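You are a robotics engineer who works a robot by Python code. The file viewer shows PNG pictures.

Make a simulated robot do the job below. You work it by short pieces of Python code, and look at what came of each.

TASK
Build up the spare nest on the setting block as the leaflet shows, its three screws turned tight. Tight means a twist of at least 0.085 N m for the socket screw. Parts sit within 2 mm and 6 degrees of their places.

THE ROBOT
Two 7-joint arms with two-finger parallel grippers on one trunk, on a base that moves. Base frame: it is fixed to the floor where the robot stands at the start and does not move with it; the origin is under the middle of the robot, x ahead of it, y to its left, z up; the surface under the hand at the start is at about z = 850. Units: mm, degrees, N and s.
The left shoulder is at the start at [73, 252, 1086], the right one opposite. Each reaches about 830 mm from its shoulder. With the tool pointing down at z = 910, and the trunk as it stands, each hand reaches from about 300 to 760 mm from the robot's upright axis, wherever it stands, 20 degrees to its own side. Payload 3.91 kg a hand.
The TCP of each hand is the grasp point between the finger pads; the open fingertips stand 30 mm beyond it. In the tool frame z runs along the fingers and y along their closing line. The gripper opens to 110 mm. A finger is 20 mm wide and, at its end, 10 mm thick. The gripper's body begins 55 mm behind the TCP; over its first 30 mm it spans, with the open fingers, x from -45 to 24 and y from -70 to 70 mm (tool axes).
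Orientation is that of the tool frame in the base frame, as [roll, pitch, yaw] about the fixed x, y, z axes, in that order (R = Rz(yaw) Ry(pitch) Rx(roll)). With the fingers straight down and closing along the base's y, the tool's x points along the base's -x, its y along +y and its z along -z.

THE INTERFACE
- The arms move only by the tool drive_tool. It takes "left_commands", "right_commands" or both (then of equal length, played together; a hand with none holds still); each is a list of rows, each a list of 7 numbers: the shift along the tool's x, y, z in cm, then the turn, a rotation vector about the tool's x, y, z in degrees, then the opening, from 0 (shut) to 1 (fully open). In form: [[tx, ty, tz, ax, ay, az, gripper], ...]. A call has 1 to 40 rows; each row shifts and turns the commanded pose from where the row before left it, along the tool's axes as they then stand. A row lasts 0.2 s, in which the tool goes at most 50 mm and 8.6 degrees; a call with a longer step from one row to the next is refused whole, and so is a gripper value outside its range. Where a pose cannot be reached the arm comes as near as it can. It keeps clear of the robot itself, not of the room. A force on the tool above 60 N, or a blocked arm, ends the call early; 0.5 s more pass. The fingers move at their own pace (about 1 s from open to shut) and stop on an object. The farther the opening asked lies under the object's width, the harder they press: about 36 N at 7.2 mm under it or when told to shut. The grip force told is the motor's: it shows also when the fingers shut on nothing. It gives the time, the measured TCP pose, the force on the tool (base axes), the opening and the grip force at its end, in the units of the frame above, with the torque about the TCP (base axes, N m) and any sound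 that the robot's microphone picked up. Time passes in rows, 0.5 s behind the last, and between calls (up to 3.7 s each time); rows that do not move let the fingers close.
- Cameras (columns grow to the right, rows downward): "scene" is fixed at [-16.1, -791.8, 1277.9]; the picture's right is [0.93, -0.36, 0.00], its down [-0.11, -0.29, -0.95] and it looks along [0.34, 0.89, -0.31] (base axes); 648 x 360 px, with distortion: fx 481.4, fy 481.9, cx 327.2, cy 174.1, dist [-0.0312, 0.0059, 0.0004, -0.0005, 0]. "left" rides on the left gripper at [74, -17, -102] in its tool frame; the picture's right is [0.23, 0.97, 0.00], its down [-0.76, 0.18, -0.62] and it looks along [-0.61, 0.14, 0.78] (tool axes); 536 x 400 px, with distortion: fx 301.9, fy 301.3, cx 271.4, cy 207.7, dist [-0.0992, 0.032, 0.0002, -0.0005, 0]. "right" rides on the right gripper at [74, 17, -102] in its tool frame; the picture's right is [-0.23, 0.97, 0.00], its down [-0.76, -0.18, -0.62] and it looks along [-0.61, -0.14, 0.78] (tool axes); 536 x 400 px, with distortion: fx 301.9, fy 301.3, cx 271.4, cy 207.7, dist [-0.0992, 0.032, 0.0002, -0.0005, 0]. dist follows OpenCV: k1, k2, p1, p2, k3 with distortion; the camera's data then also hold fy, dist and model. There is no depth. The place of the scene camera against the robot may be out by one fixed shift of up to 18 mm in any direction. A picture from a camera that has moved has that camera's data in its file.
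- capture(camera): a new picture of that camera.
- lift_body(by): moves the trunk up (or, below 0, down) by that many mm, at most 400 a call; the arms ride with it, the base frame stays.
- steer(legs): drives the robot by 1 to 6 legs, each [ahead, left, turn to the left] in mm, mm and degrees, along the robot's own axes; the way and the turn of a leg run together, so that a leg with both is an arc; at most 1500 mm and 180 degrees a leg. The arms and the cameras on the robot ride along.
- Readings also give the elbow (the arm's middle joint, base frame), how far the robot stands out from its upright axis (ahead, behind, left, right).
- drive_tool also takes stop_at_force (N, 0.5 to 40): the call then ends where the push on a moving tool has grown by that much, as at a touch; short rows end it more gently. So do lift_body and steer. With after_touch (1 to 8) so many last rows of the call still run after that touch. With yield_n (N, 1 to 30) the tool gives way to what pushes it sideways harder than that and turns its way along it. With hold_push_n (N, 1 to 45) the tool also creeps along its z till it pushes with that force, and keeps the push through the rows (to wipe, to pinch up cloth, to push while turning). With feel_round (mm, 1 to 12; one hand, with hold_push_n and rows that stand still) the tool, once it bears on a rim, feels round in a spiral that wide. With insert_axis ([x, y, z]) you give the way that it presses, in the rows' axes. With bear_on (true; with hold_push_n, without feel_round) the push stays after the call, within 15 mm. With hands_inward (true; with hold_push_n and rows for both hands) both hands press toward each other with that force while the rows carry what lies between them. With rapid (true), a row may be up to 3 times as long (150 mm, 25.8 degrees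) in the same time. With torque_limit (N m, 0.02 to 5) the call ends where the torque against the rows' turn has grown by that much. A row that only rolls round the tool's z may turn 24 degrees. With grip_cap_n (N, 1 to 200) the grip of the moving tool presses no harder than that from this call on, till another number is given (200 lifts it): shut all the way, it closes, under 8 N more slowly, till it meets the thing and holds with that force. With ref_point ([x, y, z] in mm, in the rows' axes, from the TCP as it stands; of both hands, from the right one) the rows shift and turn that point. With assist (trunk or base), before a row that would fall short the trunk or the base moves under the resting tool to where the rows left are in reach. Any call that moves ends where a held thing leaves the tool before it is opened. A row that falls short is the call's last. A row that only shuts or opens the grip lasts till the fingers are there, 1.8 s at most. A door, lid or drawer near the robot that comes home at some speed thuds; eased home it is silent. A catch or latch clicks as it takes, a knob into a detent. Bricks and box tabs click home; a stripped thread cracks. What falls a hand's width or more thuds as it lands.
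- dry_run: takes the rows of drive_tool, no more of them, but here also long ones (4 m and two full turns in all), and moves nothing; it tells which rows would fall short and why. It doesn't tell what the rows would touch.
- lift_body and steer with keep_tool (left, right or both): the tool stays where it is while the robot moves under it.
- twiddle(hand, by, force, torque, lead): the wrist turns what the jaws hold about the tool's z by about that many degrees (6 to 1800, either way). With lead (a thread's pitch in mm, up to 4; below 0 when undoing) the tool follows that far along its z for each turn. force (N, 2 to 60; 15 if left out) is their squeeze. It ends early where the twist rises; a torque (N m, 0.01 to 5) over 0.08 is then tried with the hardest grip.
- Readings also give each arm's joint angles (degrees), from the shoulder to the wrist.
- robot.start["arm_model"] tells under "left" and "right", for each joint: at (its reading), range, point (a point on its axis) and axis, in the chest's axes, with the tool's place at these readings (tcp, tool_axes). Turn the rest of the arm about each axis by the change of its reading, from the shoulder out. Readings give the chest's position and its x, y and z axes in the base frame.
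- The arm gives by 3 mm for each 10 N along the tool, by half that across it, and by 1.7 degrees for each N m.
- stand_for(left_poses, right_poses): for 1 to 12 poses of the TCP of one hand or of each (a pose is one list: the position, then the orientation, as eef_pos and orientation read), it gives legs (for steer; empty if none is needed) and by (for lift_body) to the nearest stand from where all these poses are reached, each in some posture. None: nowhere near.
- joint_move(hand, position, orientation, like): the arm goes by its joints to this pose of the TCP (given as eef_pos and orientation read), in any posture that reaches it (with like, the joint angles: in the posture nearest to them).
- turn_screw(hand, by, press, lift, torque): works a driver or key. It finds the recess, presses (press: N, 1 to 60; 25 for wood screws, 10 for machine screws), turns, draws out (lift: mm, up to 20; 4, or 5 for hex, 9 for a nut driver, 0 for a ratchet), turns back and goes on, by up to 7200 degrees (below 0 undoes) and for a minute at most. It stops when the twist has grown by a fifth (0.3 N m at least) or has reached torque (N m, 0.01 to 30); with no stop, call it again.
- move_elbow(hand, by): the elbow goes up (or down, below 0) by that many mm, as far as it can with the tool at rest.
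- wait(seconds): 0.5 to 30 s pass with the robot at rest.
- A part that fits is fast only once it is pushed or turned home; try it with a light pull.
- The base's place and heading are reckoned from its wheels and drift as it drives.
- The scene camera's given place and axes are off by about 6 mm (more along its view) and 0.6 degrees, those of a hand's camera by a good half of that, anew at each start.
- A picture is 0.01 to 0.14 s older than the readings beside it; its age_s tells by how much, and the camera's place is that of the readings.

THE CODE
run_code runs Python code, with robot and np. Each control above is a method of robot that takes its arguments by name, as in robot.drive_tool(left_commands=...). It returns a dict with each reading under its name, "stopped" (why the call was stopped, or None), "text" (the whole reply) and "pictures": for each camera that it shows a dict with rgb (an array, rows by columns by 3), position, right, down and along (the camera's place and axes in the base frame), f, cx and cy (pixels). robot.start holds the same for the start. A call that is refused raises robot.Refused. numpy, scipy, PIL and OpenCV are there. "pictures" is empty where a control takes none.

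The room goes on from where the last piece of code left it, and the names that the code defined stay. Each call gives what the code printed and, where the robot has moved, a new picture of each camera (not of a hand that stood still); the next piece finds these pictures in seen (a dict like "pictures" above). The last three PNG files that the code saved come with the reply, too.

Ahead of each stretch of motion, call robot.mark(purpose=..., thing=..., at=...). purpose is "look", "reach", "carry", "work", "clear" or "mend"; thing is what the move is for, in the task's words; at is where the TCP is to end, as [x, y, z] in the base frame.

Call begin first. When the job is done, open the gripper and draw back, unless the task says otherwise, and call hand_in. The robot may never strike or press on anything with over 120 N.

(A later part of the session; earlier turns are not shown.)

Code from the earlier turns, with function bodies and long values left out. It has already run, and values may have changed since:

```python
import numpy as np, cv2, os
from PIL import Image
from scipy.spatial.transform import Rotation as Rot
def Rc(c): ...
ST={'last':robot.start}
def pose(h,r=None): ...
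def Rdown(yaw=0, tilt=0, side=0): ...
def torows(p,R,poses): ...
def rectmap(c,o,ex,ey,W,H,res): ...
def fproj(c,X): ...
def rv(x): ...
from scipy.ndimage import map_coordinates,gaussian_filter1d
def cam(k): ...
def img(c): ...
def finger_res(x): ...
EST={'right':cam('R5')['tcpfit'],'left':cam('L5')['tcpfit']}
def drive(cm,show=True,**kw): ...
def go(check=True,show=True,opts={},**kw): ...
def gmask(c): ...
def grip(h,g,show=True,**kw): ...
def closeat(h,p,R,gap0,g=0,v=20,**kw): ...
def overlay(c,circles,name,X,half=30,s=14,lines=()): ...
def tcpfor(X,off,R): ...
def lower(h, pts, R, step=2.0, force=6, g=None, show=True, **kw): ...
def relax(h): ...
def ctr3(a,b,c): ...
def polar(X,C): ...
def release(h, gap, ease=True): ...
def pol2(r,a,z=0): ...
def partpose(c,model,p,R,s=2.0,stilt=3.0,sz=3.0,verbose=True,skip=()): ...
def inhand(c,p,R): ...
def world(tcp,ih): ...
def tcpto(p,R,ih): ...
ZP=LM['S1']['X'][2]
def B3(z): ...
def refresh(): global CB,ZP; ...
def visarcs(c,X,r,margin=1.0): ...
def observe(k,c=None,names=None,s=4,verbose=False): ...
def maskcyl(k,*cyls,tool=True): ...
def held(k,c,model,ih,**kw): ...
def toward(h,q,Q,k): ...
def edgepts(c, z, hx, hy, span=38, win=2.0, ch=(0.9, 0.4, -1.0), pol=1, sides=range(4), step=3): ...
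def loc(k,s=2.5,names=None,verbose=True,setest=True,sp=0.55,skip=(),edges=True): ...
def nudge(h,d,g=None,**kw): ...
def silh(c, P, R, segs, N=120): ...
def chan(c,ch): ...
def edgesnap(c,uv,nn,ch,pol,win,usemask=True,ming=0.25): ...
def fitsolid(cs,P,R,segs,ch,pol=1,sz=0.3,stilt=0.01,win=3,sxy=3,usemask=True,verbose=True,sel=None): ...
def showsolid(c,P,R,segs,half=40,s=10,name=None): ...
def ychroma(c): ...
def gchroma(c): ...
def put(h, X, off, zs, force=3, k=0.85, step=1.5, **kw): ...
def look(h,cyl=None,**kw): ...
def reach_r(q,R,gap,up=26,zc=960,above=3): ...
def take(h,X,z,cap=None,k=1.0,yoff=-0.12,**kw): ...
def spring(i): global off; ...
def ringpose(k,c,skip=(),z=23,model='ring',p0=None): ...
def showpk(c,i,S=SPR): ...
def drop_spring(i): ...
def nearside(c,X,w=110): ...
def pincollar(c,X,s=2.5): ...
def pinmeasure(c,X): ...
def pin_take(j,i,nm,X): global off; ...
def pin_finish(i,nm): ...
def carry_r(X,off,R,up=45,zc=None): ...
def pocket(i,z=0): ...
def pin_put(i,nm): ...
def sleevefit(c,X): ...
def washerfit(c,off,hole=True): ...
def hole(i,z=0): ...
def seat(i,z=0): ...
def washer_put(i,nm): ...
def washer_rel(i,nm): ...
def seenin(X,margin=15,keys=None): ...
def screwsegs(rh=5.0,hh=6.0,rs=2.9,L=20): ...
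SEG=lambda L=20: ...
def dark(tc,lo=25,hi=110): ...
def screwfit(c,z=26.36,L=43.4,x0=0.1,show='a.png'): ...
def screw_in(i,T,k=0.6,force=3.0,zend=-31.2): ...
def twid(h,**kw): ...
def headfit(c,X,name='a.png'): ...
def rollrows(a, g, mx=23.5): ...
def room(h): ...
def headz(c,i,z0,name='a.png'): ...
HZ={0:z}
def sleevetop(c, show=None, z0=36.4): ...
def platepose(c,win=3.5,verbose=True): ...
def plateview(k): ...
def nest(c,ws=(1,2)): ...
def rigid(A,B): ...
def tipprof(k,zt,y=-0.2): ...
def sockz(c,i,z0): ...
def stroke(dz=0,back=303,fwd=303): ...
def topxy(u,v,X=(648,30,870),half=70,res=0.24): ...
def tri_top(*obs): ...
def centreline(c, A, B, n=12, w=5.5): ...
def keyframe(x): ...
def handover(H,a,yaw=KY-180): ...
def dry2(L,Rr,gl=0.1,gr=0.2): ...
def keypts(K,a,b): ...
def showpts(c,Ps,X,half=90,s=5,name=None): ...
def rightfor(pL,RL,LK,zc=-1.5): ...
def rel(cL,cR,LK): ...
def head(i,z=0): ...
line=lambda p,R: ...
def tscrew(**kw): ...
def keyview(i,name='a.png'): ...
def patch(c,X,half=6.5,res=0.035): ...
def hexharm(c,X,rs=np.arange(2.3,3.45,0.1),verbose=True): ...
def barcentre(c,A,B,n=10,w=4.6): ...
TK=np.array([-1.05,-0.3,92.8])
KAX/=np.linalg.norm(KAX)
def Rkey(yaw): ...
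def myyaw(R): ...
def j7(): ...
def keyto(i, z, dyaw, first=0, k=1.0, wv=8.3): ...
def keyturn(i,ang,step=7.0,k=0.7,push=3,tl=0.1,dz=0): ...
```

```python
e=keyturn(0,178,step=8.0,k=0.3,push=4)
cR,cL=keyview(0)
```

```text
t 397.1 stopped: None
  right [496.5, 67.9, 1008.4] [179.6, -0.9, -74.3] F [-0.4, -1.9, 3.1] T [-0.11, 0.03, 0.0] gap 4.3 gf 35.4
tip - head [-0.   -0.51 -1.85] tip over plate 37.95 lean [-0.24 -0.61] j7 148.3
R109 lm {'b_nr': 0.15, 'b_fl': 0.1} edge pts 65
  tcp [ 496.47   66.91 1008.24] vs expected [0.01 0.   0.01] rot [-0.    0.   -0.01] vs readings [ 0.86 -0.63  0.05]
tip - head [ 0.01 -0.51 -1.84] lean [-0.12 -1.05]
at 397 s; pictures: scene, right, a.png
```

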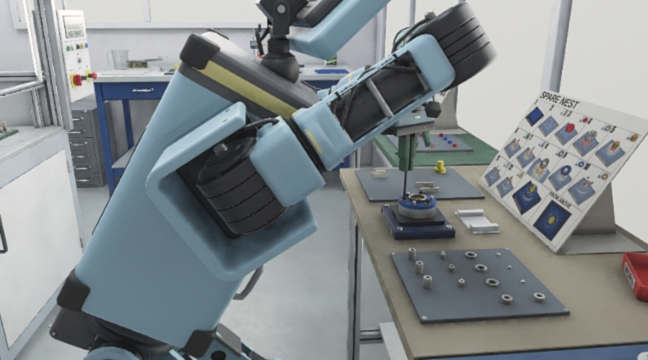

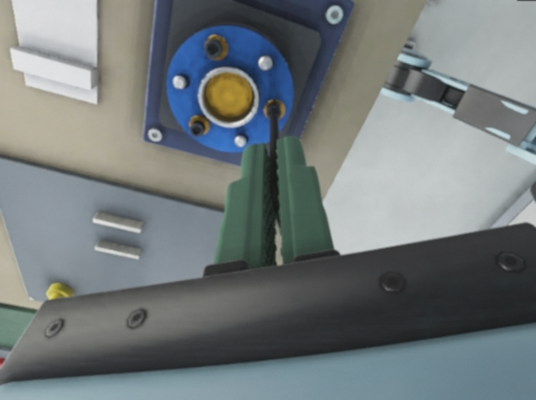

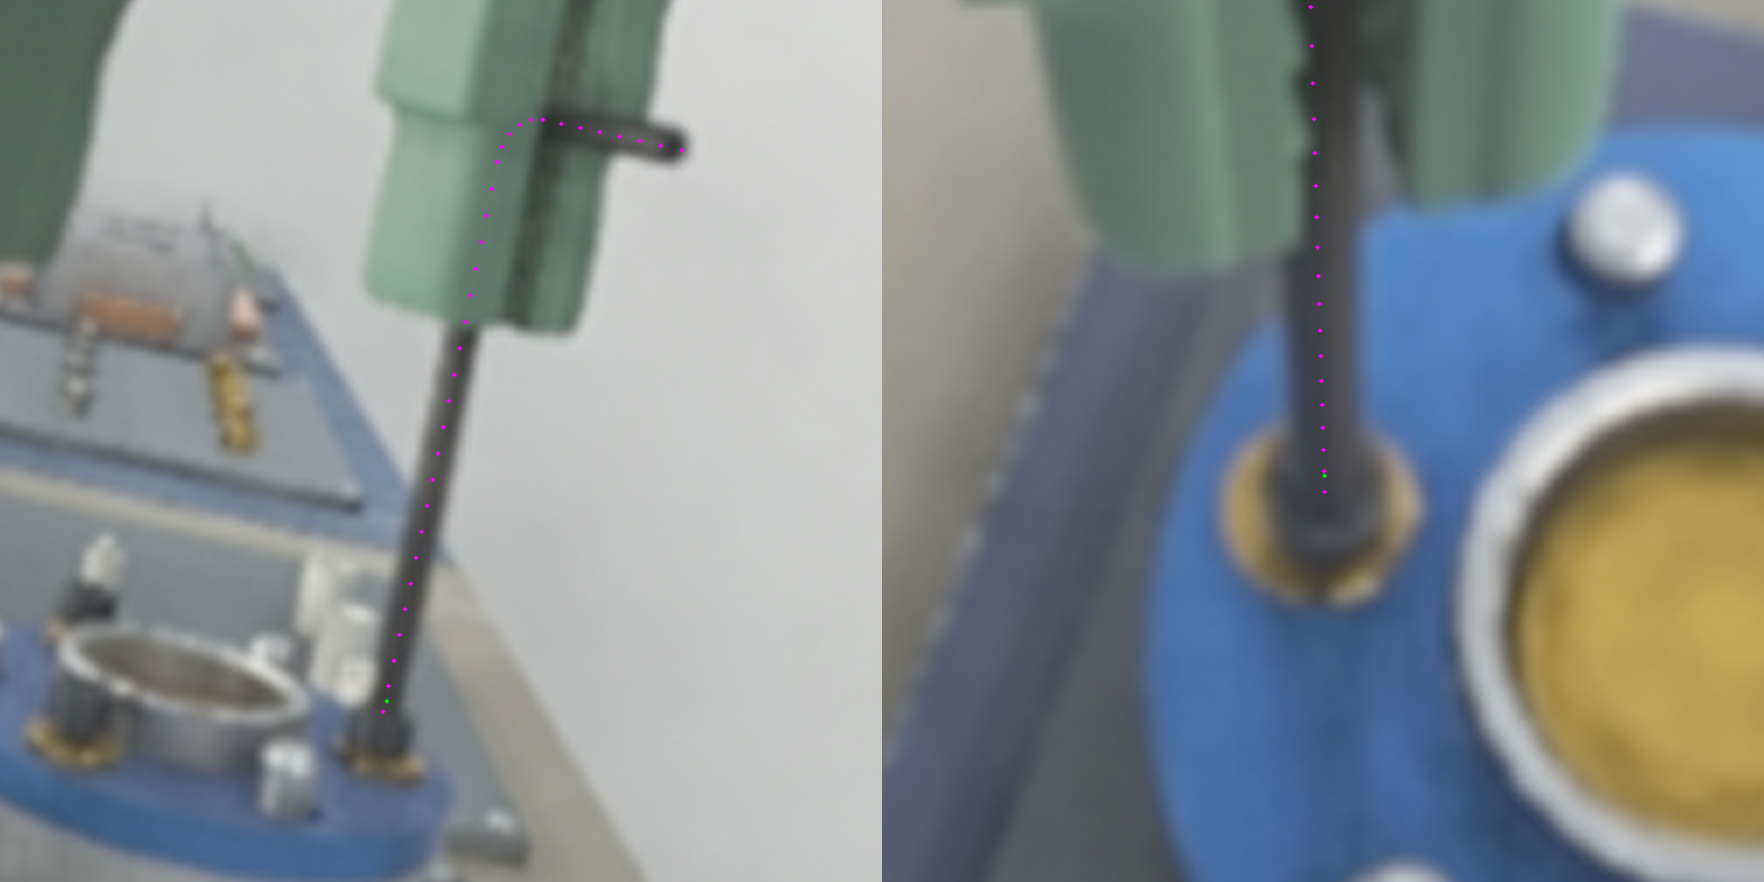

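```python
def sidepatch(c,X,half=9,res=0.03):
    X=np.array(X,float);v=(X-c['position'])*[1,1,0];v/=np.linalg.norm(v);ex=np.cross(v,[0,0,1]);ey=np.array([0,0,-1.])
    p=rectmap(c,X-half*ex-half*ey,ex,ey,2*half,2*half,res);I=img(c).astype(np.float32);I=I+0.8*(I-cv2.GaussianBlur(I,(0,0),1.2))
    im=np.clip(cv2.remap(I,p[...,0],p[...,1],cv2.INTER_LANCZOS4)*1.3,0,255).astype(np.uint8)
    for z in (30,31.7,37.7,40):
        y=int((X[2]+half-ZP-z)/res);cv2.line(im,(0,y),(40,y),(255,0,255),1);cv2.line(im,(im.shape[1]-40,y),(im.shape[1],y),(255,0,255),1);cv2.putText(im,str(z),(42,y+5),0,0.5,(255,0,255),1)
    return im
X=head(0);X[2]=ZP+36
Image.fromarray(np.hstack([sidepatch(cam(k),X,9,0.031) for k in ('L47','L48','L49')])).save('a.png')
print([(k,cam(k)['position']) for k in ('L47','L48','L49')])
```

```text
[('L47', array([ 639.07,  365.6 , 1010.24])), ('L48', array([ 639.05,  365.58, 1009.94])), ('L49', array([ 639.28,  365.33, 1010.01]))]
at 397 s; pictures: a.png
```

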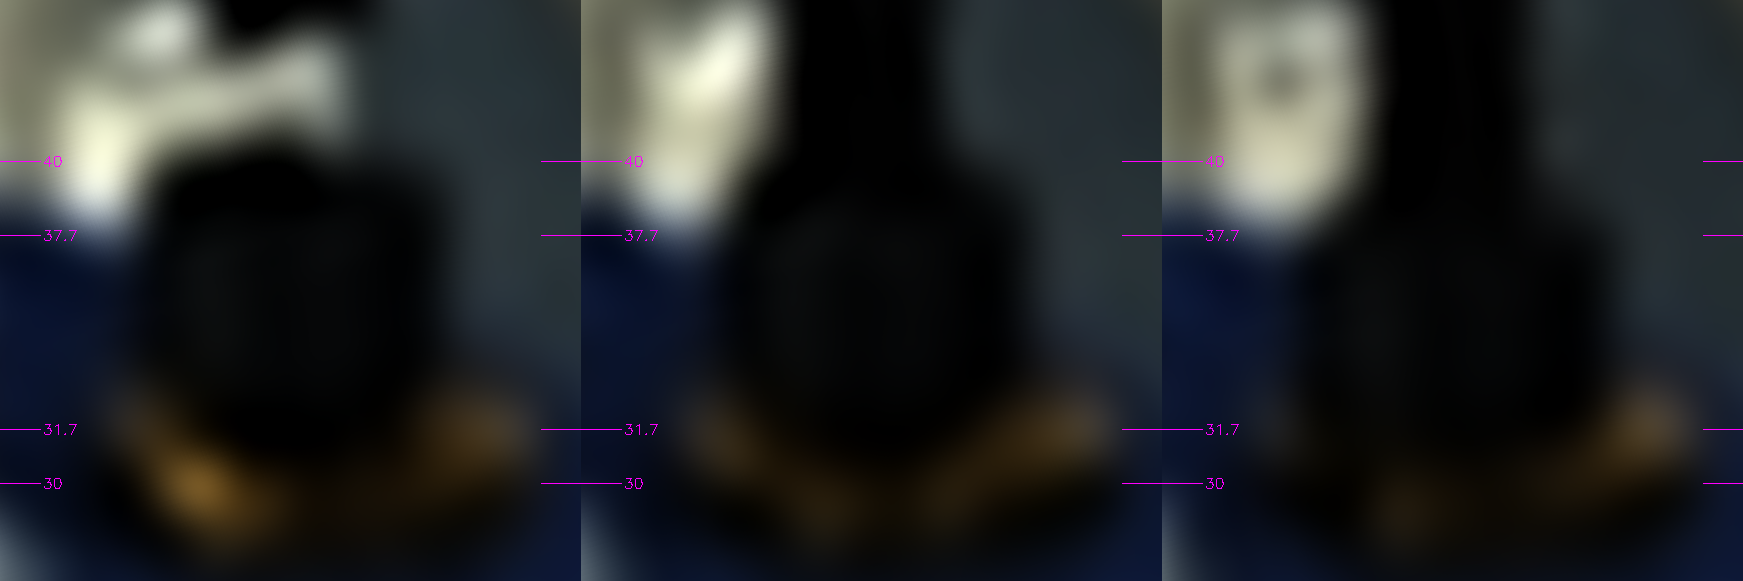

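```python
def keyback(i,back=302,lift=None,z=1.2):
    relax('right');p,R=EST['right'];t0=p+R@TK;lift=lift or max(1.5,HZ[i]+z+0.6-t0[2])
    rows=torows(p,R,[(p+[0,0,lift],R,0)])+rollrows(-(back-4),0)
    p1=p+[0,0,lift];R1=R@rv([0,0,-(back-4)]);Q=Rkey(myyaw(R1)+4)
    rows+=torows(p1,R1,[(head(i,z)-Q@TK,Q,0)])
    drive({'right_commands':rows})
    c=look('right',verbose=False);p,R=EST['right'];e=p+R@TK-head(i);print('tip - head',e,'lean',np.degrees((R@KAX)[:2]),'j7',j7());return e
HZ[0]=ZP+38.6
e=keyback(0)
print(ST['last']['right_joint angles'],ST['last']['right_elbow'])
cR,cL=keyview(0)
```

```text
t 400.8 stopped: None
  right [494.9, 66.6, 1011.0] [-180.0, 0.0, -132.1] F [0.8, -0.2, -1.1] T [-0.01, 0.0, 0.01] gap 4.3 gf 35.9
tip - head [-0.08 -0.22  1.19] lean [0.32 0.34] j7 -145.7
[131.7, -2.8, -81.2, 90.2, -79.1, 98.0, -145.7] [423.9, -231.1, 1152.5]
R111 lm {'tR_fl': 0.15, 'tL_nr': 0.06, 'b_nl': 0.09, 'b_fr': 0.19} edge pts 65
  tcp [ 495.21   66.06 1010.08] vs expected [-0.04  0.04  0.01] rot [-0.   -0.   -0.01] vs readings [ 0.67 -0.6   0.12]
tip - head [-0.11 -0.19  1.2 ] lean [ 0.02 -0.01]
at 401 s; pictures: scene, right, a.png
```

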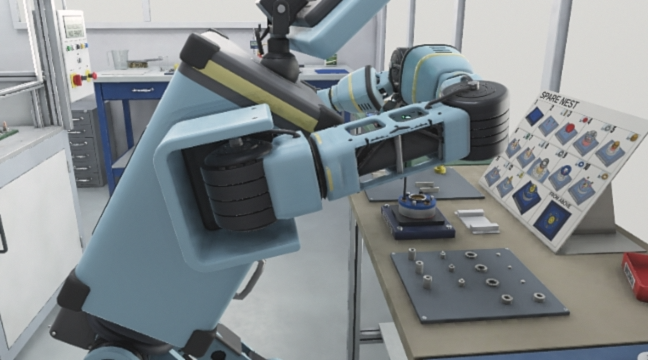

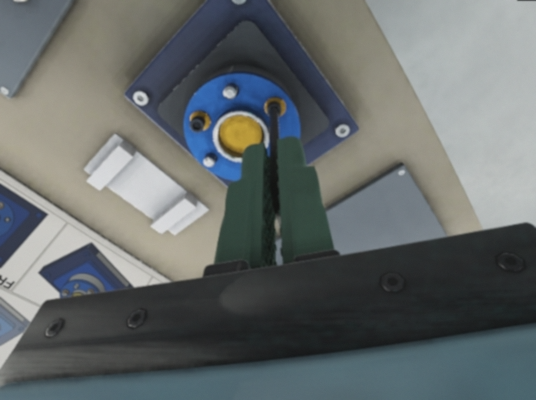

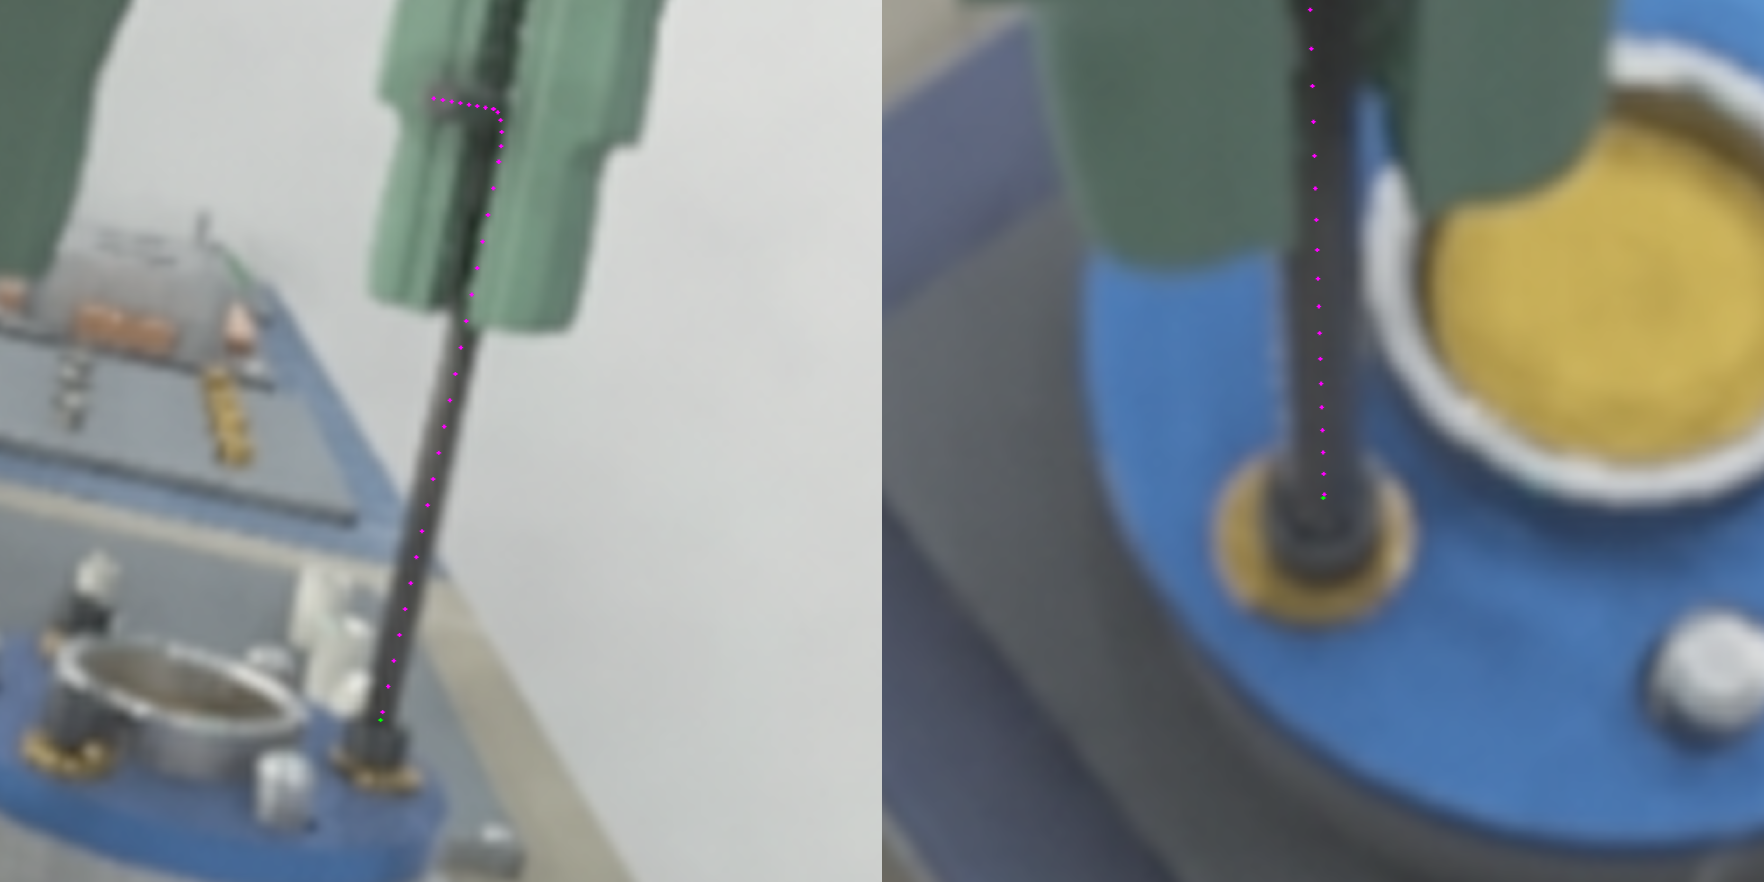

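```python
e=keyturn(0,150,step=6.0,k=0.5,push=7,tl=0.1)
```

```text
t 406.4 stopped: None
  right [496.0, 65.7, 1008.1] [179.8, -1.0, 77.6] F [1.3, -0.1, 6.0] T [-0.02, -0.03, 0.0] gap 4.3 gf 36.0
tip - head [ 0.35  0.43 -1.02] tip over plate 37.58 lean [0.32 0.53] j7 2.7
at 406 s; pictures: scene, right
```

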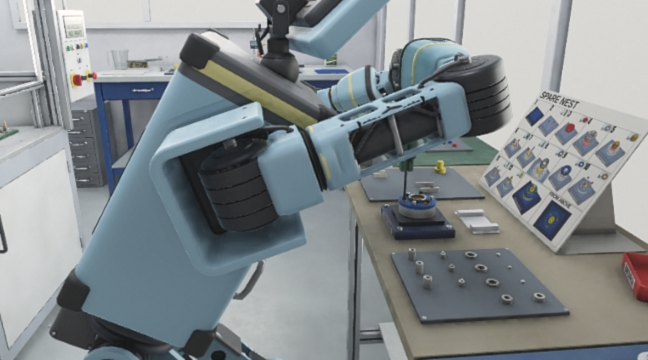

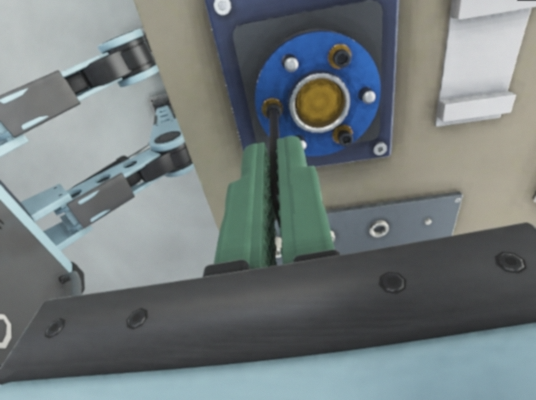

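```python
e=keyturn(0,150,step=5.0,k=0.4,push=7,tl=0.1)
cR,cL=keyview(0)
```

```text
t 414.3 stopped: stopped in row 29 (right hand): the torque grew by the amount asked; the commanded pose is now the measured one
  right [494.9, 65.8, 1005.0] [-179.9, -0.1, -59.0] F [0.0, 1.2, 0.3] T [0.03, -0.01, 0.0] gap 4.3 gf 35.4
   * ['stopped in row 29 (right hand): the torque grew by the amount asked; the commanded pose is now the measured one']
tip - head [ 0.19 -0.44 -4.26] tip over plate 34.34 lean [-0.04  0.31] j7 134.2
R114 lm {'b_nr': 0.18, 'b_fl': 0.13} edge pts 49
  tcp [ 496.42   65.46 1004.71] vs expected [-0.01  0.    0.09] rot [ 0.  0. -0.] vs readings [ 1.36 -0.16  0.37]
tip - head [ 0.18 -0.44 -4.17] lean [ 0.2  -0.09]
at 417 s; pictures: scene, right, a.png
```

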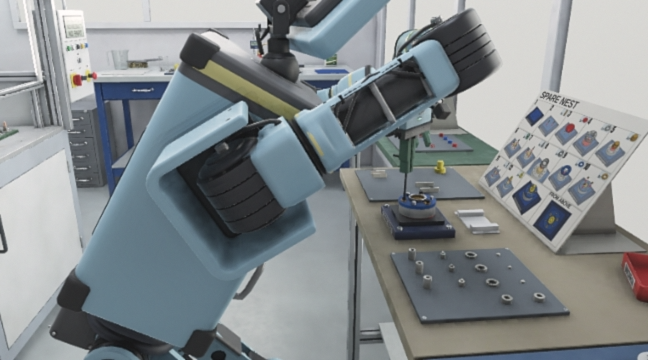

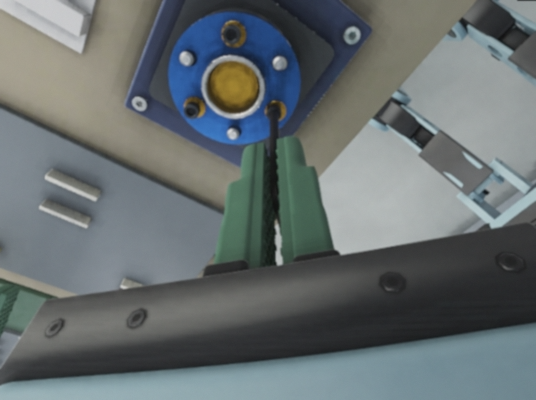

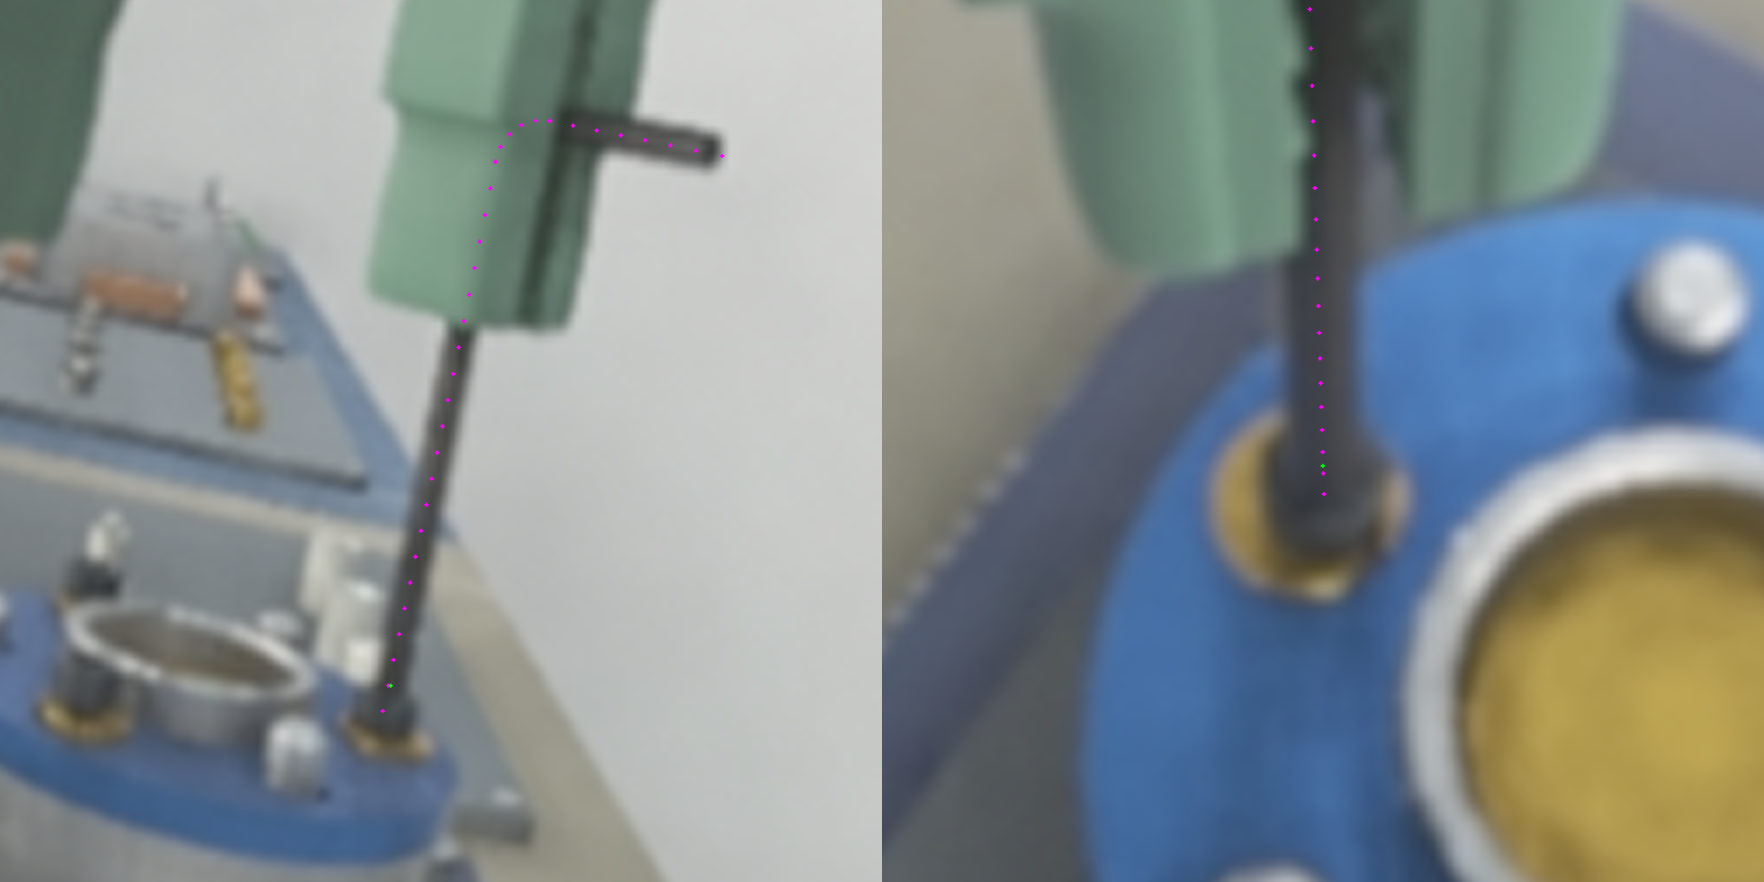

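```python
def twistread(n=8):
    v=[]
    for _ in range(n):
        r=robot.capture(camera='right')
        if 'right_ft_torque' in r: v.append(r['right_ft_torque'])
    return np.array(v)
def load(ang,step=1.0,tl=0.22,dz=0):
    n=int(np.ceil(abs(ang)/step));rows=[[0,0,dz/10/n,*map(float,KAX*ang/n),0]]*n+[[0,0,0,0,0,0,0]]*2
    r=drive({'right_commands':rows},ref_point=[float(a) for a in TK],torque_limit=tl);EST['right']=pose('right');print('j7',j7());return r
r=load(4,dz=0.8)
print(robot.capture(camera='right').keys());print(twistread())
```

```text
t 418.3 stopped: None
  right [495.1, 65.7, 1005.0] [179.9, 0.0, -63.1] F [-0.4, 0.5, 2.4] T [0.04, -0.02, 0.0] gap 4.3 gf 35.7
j7 137.9
dict_keys(['stopped', 'text', 'taken', 'pictures'])
[]
at 423 s; pictures: scene, right
```

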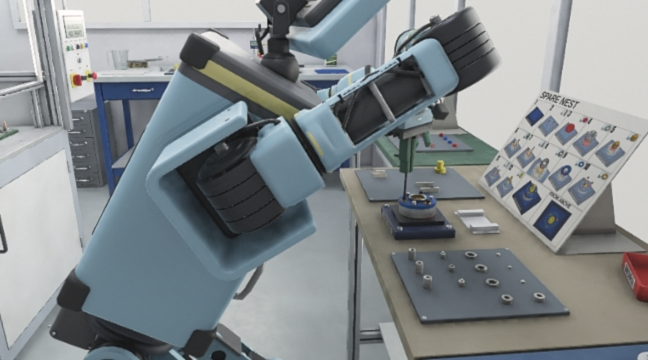

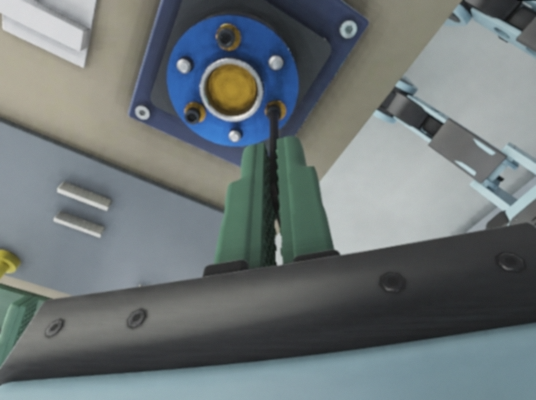

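```python
r=load(24,step=1.0,tl=0.15);print(r['text'][-600:])
```

```text
t 429.1 stopped: None
  right [496.5, 66.2, 1004.8] [-180.0, -0.5, -87.2] F [0.1, -0.2, 3.9] T [-0.02, 0.02, 0.07] gap 4.3 gf 35.4
j7 160.3
0.5, -87.2]
right_contact_force: [0.1, -0.2, 3.9]
right_mean force: [-0.08, -0.29, 3.37]
right_ft_torque: [-0.02, 0.02, 0.07]
right_finger_gap: 4.3
right_finger_force: 35.4
right_joint angles: [154.0, -4.4, -105.1, 90.2, -55.8, 75.2, 160.3]
right_elbow: [383.2, -211.2, 1257.5]
right joints allow a turn about the tool's z of: [10.0, -340.0]
trunk travel left (down, up): [-349.0, 166.0]
robot x, y, heading: [82.1, 55.0, -12.2]
stands out: [554.0, 307.0, 621.0, 311.0]
chest position: [135.0, 43.2, 1095.1]
chest axes: [[0.8392, -0.1829, -0.5122], [0.213, 0.9771, 0.0001], [0.5004, -0.1091, 0.8589]]
at 429 s; pictures: scene, right
```

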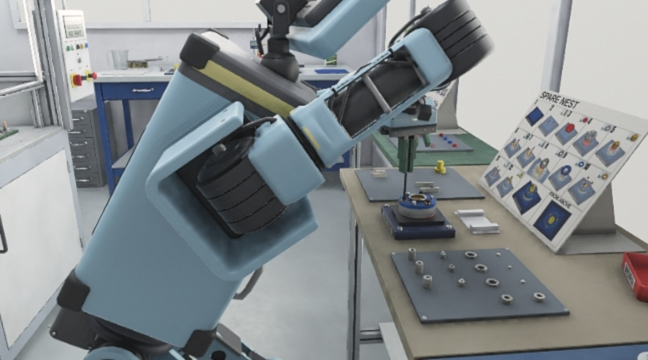

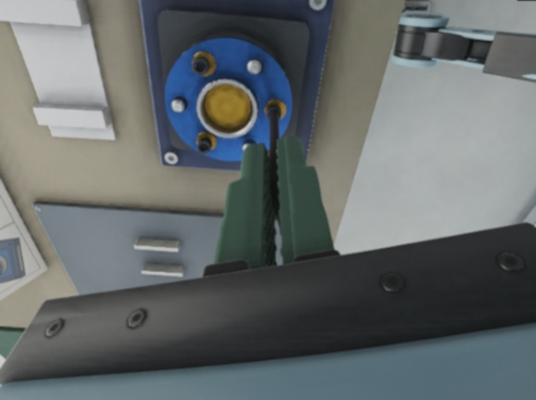

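```python
def twist(n=4):
    v=[ST['last']['right_ft_torque']]
    for _ in range(n):
        r=robot.wait(seconds=0.5);ST['last']=r;v.append(r['right_ft_torque'])
    v=np.array(v);print('twist',v[:,2],'mean %.3f'%v[:,2].mean());return v[:,2].mean()
twist(4)
HZ[0]=ZP+37.65
c=look('right',verbose=False);print('tip - head',EST['right'][0]+EST['right'][1]@TK-head(0))
def keyback(i,back=302,z=1.2,unload=0):
    relax('right');p,R=EST['right'];t0=p+R@TK;lift=max(1.5,HZ[i]+z+0.6-t0[2]);rows=[]
    if unload:
        Q=R@rv(-KAX*unload);rows+=torows(p,R,[(t0-Q@TK+[0,0,0.6],Q,0)]);p,R=t0-Q@TK+[0,0,0.6],Q;lift-=0.6;back-=unload
    rows+=torows(p,R,[(p+[0,0,lift*0.5],R,0),(p+[0,0,lift],R,0)])+rollrows(-(back-4),0)
    p1=p+[0,0,lift];R1=R@rv([0,0,-(back-4)]);Q=Rkey(myyaw(R1)+4)
    rows+=torows(p1,R1,[(head(i,z)-Q@TK,Q,0)])
    drive({'right_commands':rows})
    c=look('right',verbose=False);p,R=EST['right'];e=p+R@TK-head(i);print('tip - head',e,'lean',np.degrees((R@KAX)[:2]),'j7',j7());return e
e=keyback(0,back=188,unload=5)
```

```text
twist [ 0.07  0.01 -0.01  0.01  0.03] mean 0.022
tip - head [-0.07 -0.44 -3.25]
t 434.7 stopped: None
  right [497.2, 67.6, 1009.5] [-179.7, -0.9, 100.6] F [0.5, -0.7, -0.3] T [0.01, 0.0, 0.03] gap 4.3 gf 35.7
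tip - head [0.79 1.05 1.61] lean [-0.28  0.4 ] j7 -19.6
at 435 s; pictures: scene, right
```

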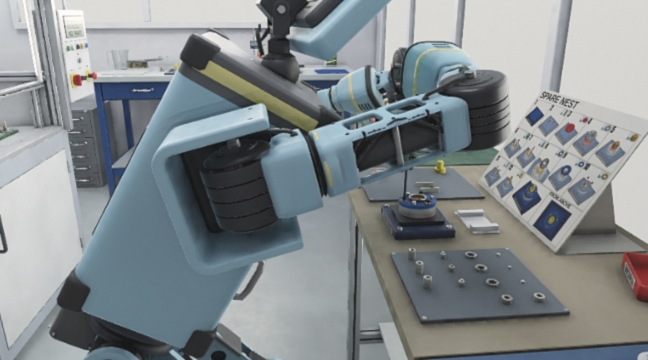

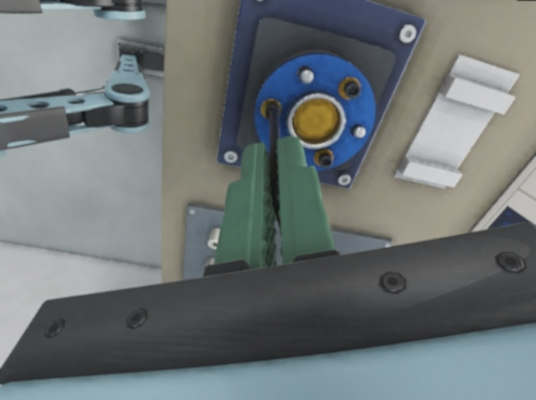

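```python
e=keyturn(0,170,step=4.5,k=0.8,push=7,tl=0.15)
twist(3)
```

```text
t 436.5 stopped: stopped in row 6 (right hand): the torque grew by the amount asked; the commanded pose is now the measured one
  right [495.5, 67.7, 1005.6] [-179.7, -0.9, 82.8] F [1.0, 1.0, 0.6] T [0.02, 0.01, -0.02] gap 4.3 gf 36.3
   * ['stopped in row 6 (right hand): the torque grew by the amount asked; the commanded pose is now the measured one']
tip - head [-0.16  0.51 -3.12] tip over plate 34.53 lean [-0.22  0.52] j7 -1.7
twist [-0.02  0.01  0.06  0.01] mean 0.015
at 439 s; pictures: scene, right
```

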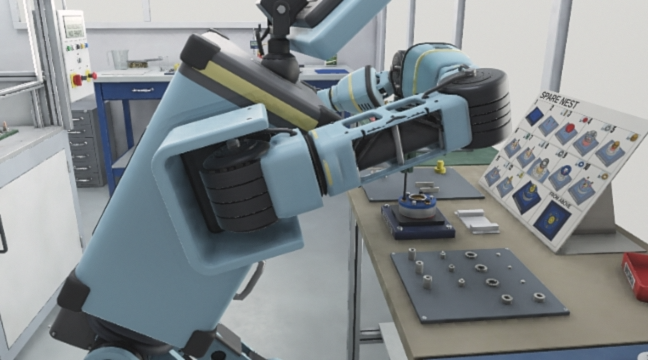

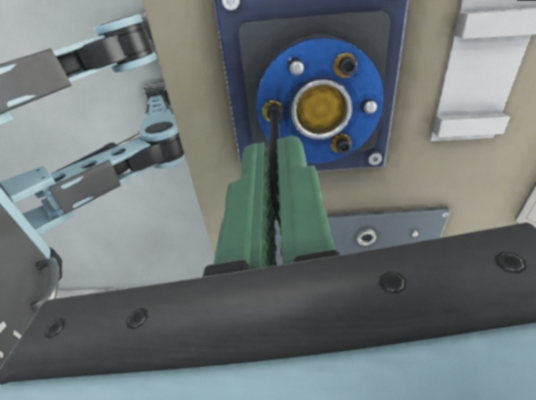

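```python
y0=myyaw(pose('right')[1])
r=load(30,step=2.0,tl=0.15,dz=1.0);print('turned',(y0-myyaw(pose('right')[1]))%360)
```

```text
t 443.1 stopped: stopped in row 13 (right hand): the torque grew by the amount asked; the commanded pose is now the measured one
  right [495.7, 68.1, 1005.6] [-179.6, -0.6, 58.6] F [0.4, 0.1, -0.8] T [0.02, 0.04, 0.1] gap 4.3 gf 36.7
   * ['stopped in row 13 (right hand): the torque grew by the amount asked; the commanded pose is now the measured one']
j7 22.1
turned 24.200000000000003
at 443 s; pictures: scene, right
```

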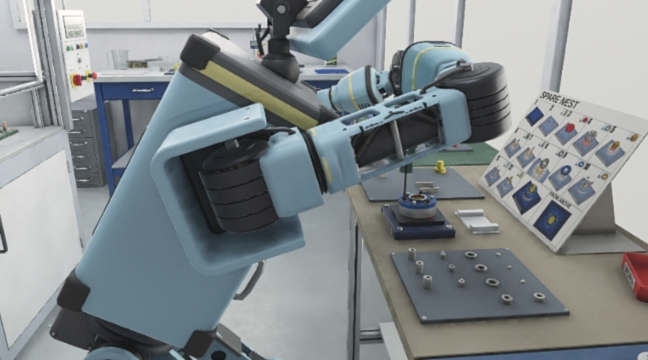

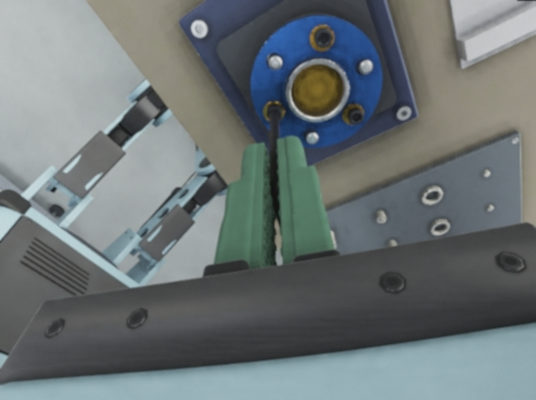

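```python
twist(6)
cR,cL=keyview(0)
```

```text
twist [0.1  0.07 0.05 0.09 0.07 0.   0.06] mean 0.063
R118 lm {'h2': 0.39, 'h3': 0.13, 'peg3': 0.18, 'tR_fl': 0.11, 'b_nl': 0.2, 'b_fr': 0.06} edge pts 51
  tcp [ 497.12   67.12 1004.72] vs expected [ 1.42 -0.98 -0.88] rot [-0.13  0.    0.01] vs readings [ 1.27  0.1  -0.01]
tip - head [-0.    0.52 -3.22] lean [-0.03  0.59]
at 446 s; pictures: scene, a.png
```

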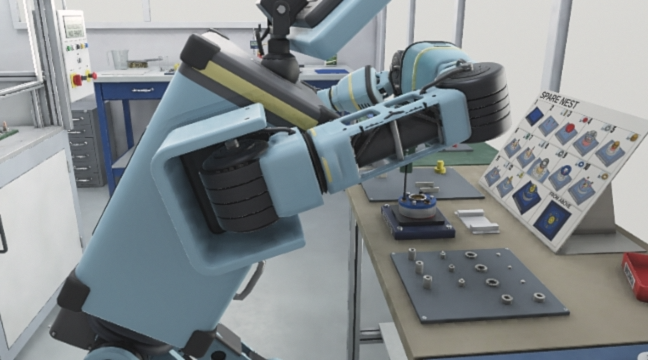

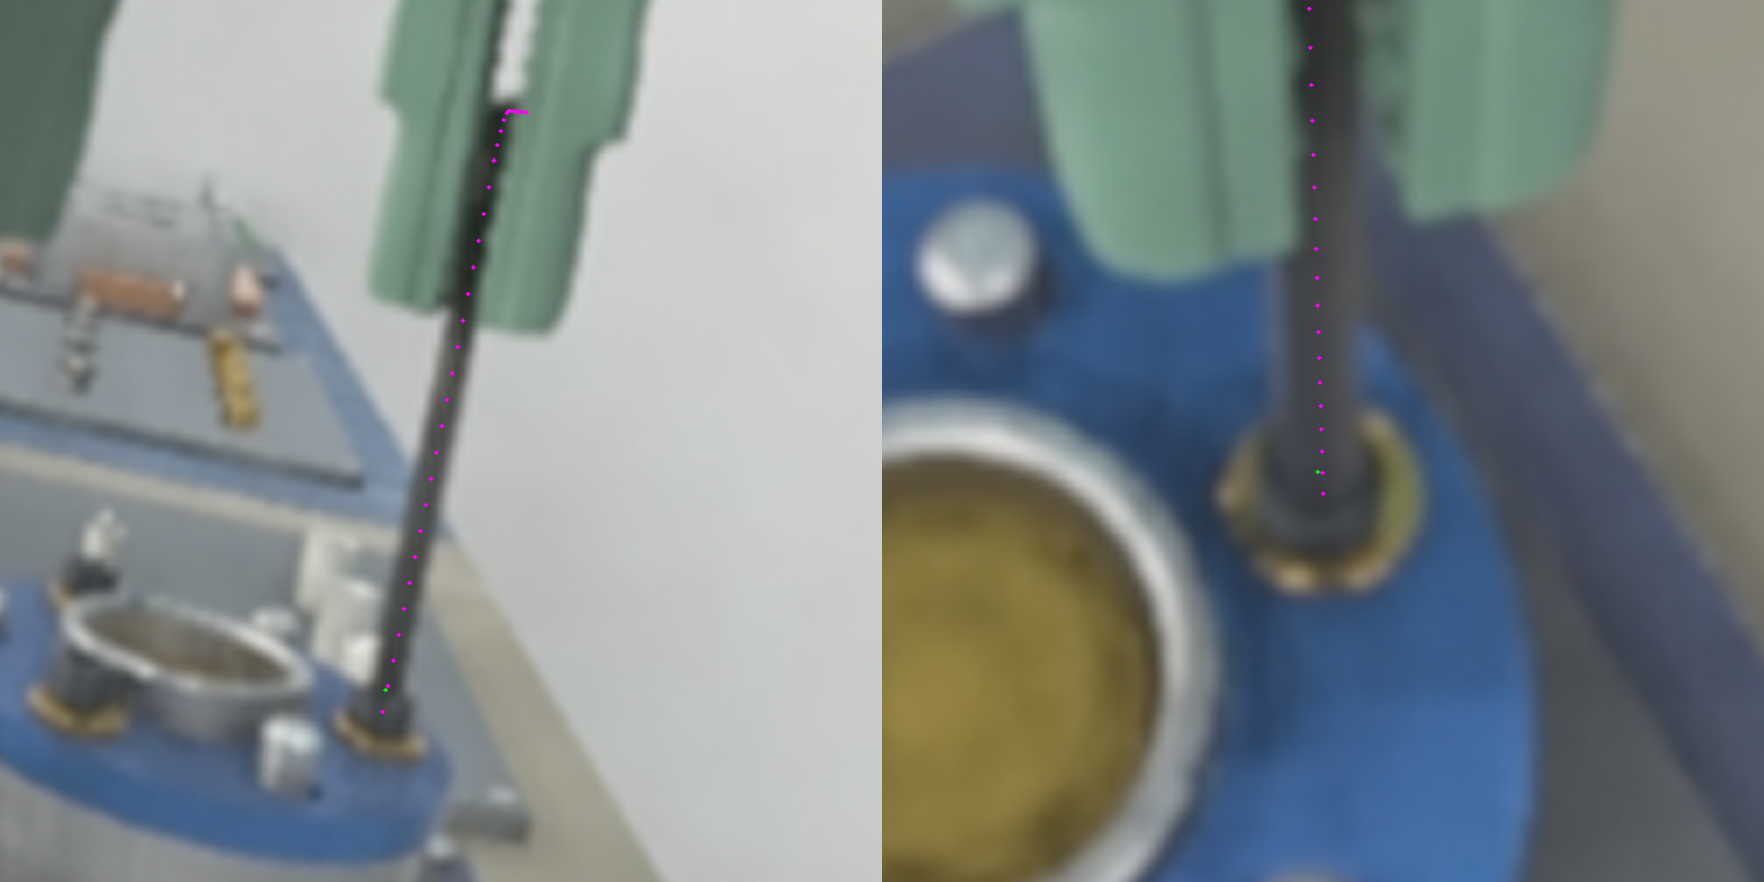

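```python
y0=myyaw(pose('right')[1])
r=load(4,step=1.0,tl=0.2);print('turned',(y0-myyaw(pose('right')[1]))%360);twist(5)
```

```text
t 447.8 stopped: None
  right [495.2, 68.1, 1005.6] [-179.9, -0.6, 54.7] F [0.5, 0.5, 0.0] T [0.03, 0.01, 0.14] gap 4.4 gf 35.7
j7 26.2
turned 4.000000000000014
twist [0.14 0.09 0.13 0.12 0.09 0.1 ] mean 0.112
at 450 s; pictures: scene, right
```

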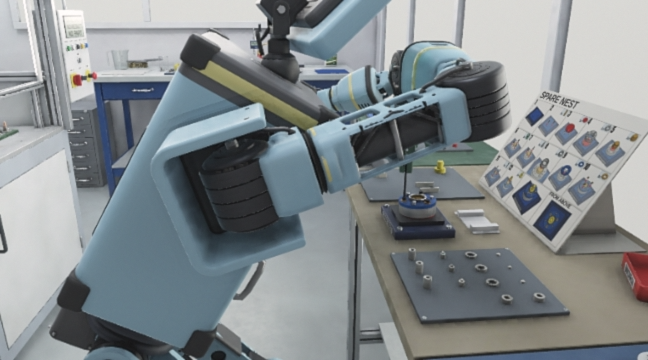

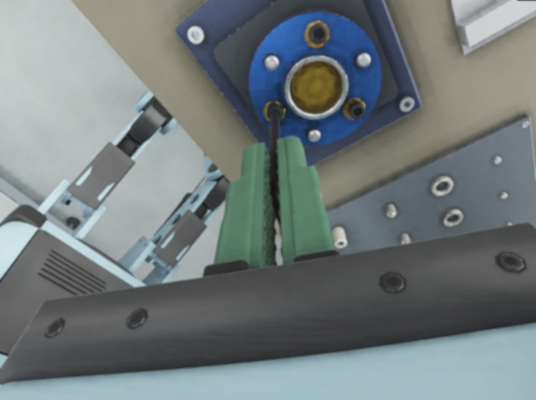

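```python
r=load(4,step=1.0,tl=0.15);twist(4)
```

```text
t 451.6 stopped: stopped in row 4 (right hand): the torque grew by the amount asked; the commanded pose is now the measured one
  right [495.6, 67.8, 1005.6] [-179.5, -0.6, 51.9] F [0.1, 0.8, -0.2] T [0.04, 0.0, 0.11] gap 4.4 gf 35.8
   * ['stopped in row 4 (right hand): the torque grew by the amount asked; the commanded pose is now the measured one']
j7 28.8
twist [0.11 0.1  0.1  0.09 0.03] mean 0.086
at 454 s; pictures: scene
```

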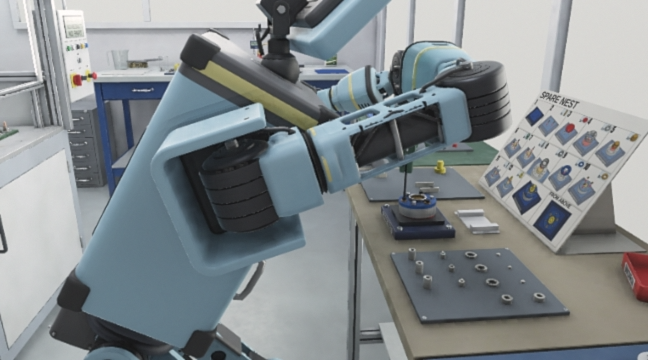

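```python
def keynext(i0,i,j7t=-155,z=1.5,unload=5):
    c=look('right',verbose=False);relax('right');p,R=EST['right'];t0=p+R@TK;y0=myyaw(R);back=j7()-j7t-unload
    Q=R@rv(-KAX*unload);poses=[(t0-Q@TK+[0,0,0.3],Q,0),(t0-Q@TK+[0,0,3],Q,0),(t0-Q@TK+[0,0,6.5],Q,0)]
    a=t0+[0,0,6.5];X=head(i,z);zt=ZP+47;n=int(np.ceil(back/8.2));y0+=unload
    for j in range(1,n+1):
        s=j/n;u=np.clip((s-0.08)/0.72,0,1);u=u*u*(3-2*u);zz=np.interp(s,[0,0.15,0.75,1],[a[2],zt,zt,X[2]])
        Qj=rv(np.degrees(Rot.from_matrix(Q@Rkey(y0).T).as_rotvec())*(1-s))@Rkey(y0+back*s)
        poses.append((np.r_[(a+(X-a)*u)[:2],zz]-Qj@TK,Qj,0))
    robot.mark(purpose='carry',thing='hex key',at=list(poses[-1][0]))
    drive({'right_commands':torows(p,R,poses)})
    c=look('right',verbose=False);p,R=EST['right'];e=p+R@TK-head(i);print('tip - head',e,'lean',np.degrees((R@KAX)[:2]),'j7',j7());return e
e=keynext(0,1)
cR,cL=keyview(1)
```

```text
t 459.1 stopped: None
  right [530.7, 30.9, 1012.9] [-179.8, -0.4, -123.9] F [0.0, -0.2, -0.4] T [0.0, -0.03, -0.04] gap 4.3 gf 36.0
tip - head [-0.99 -0.01  1.71] lean [0.19 0.01] j7 -160.9
R121 lm {'tR_fl': 0.29, 'tL_nr': 0.19, 'b_nl': 0.06, 'b_fr': 0.18} edge pts 68
  tcp [ 530.8    29.46 1012.36] vs expected [-0.01  0.    0.07] rot [-0. -0. -0.] vs readings [ 0.28 -1.68 -0.78]
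tip - head [-0.99 -0.02  1.78] lean [-0.07 -0.37]
at 459 s; pictures: scene, right, a.png
```

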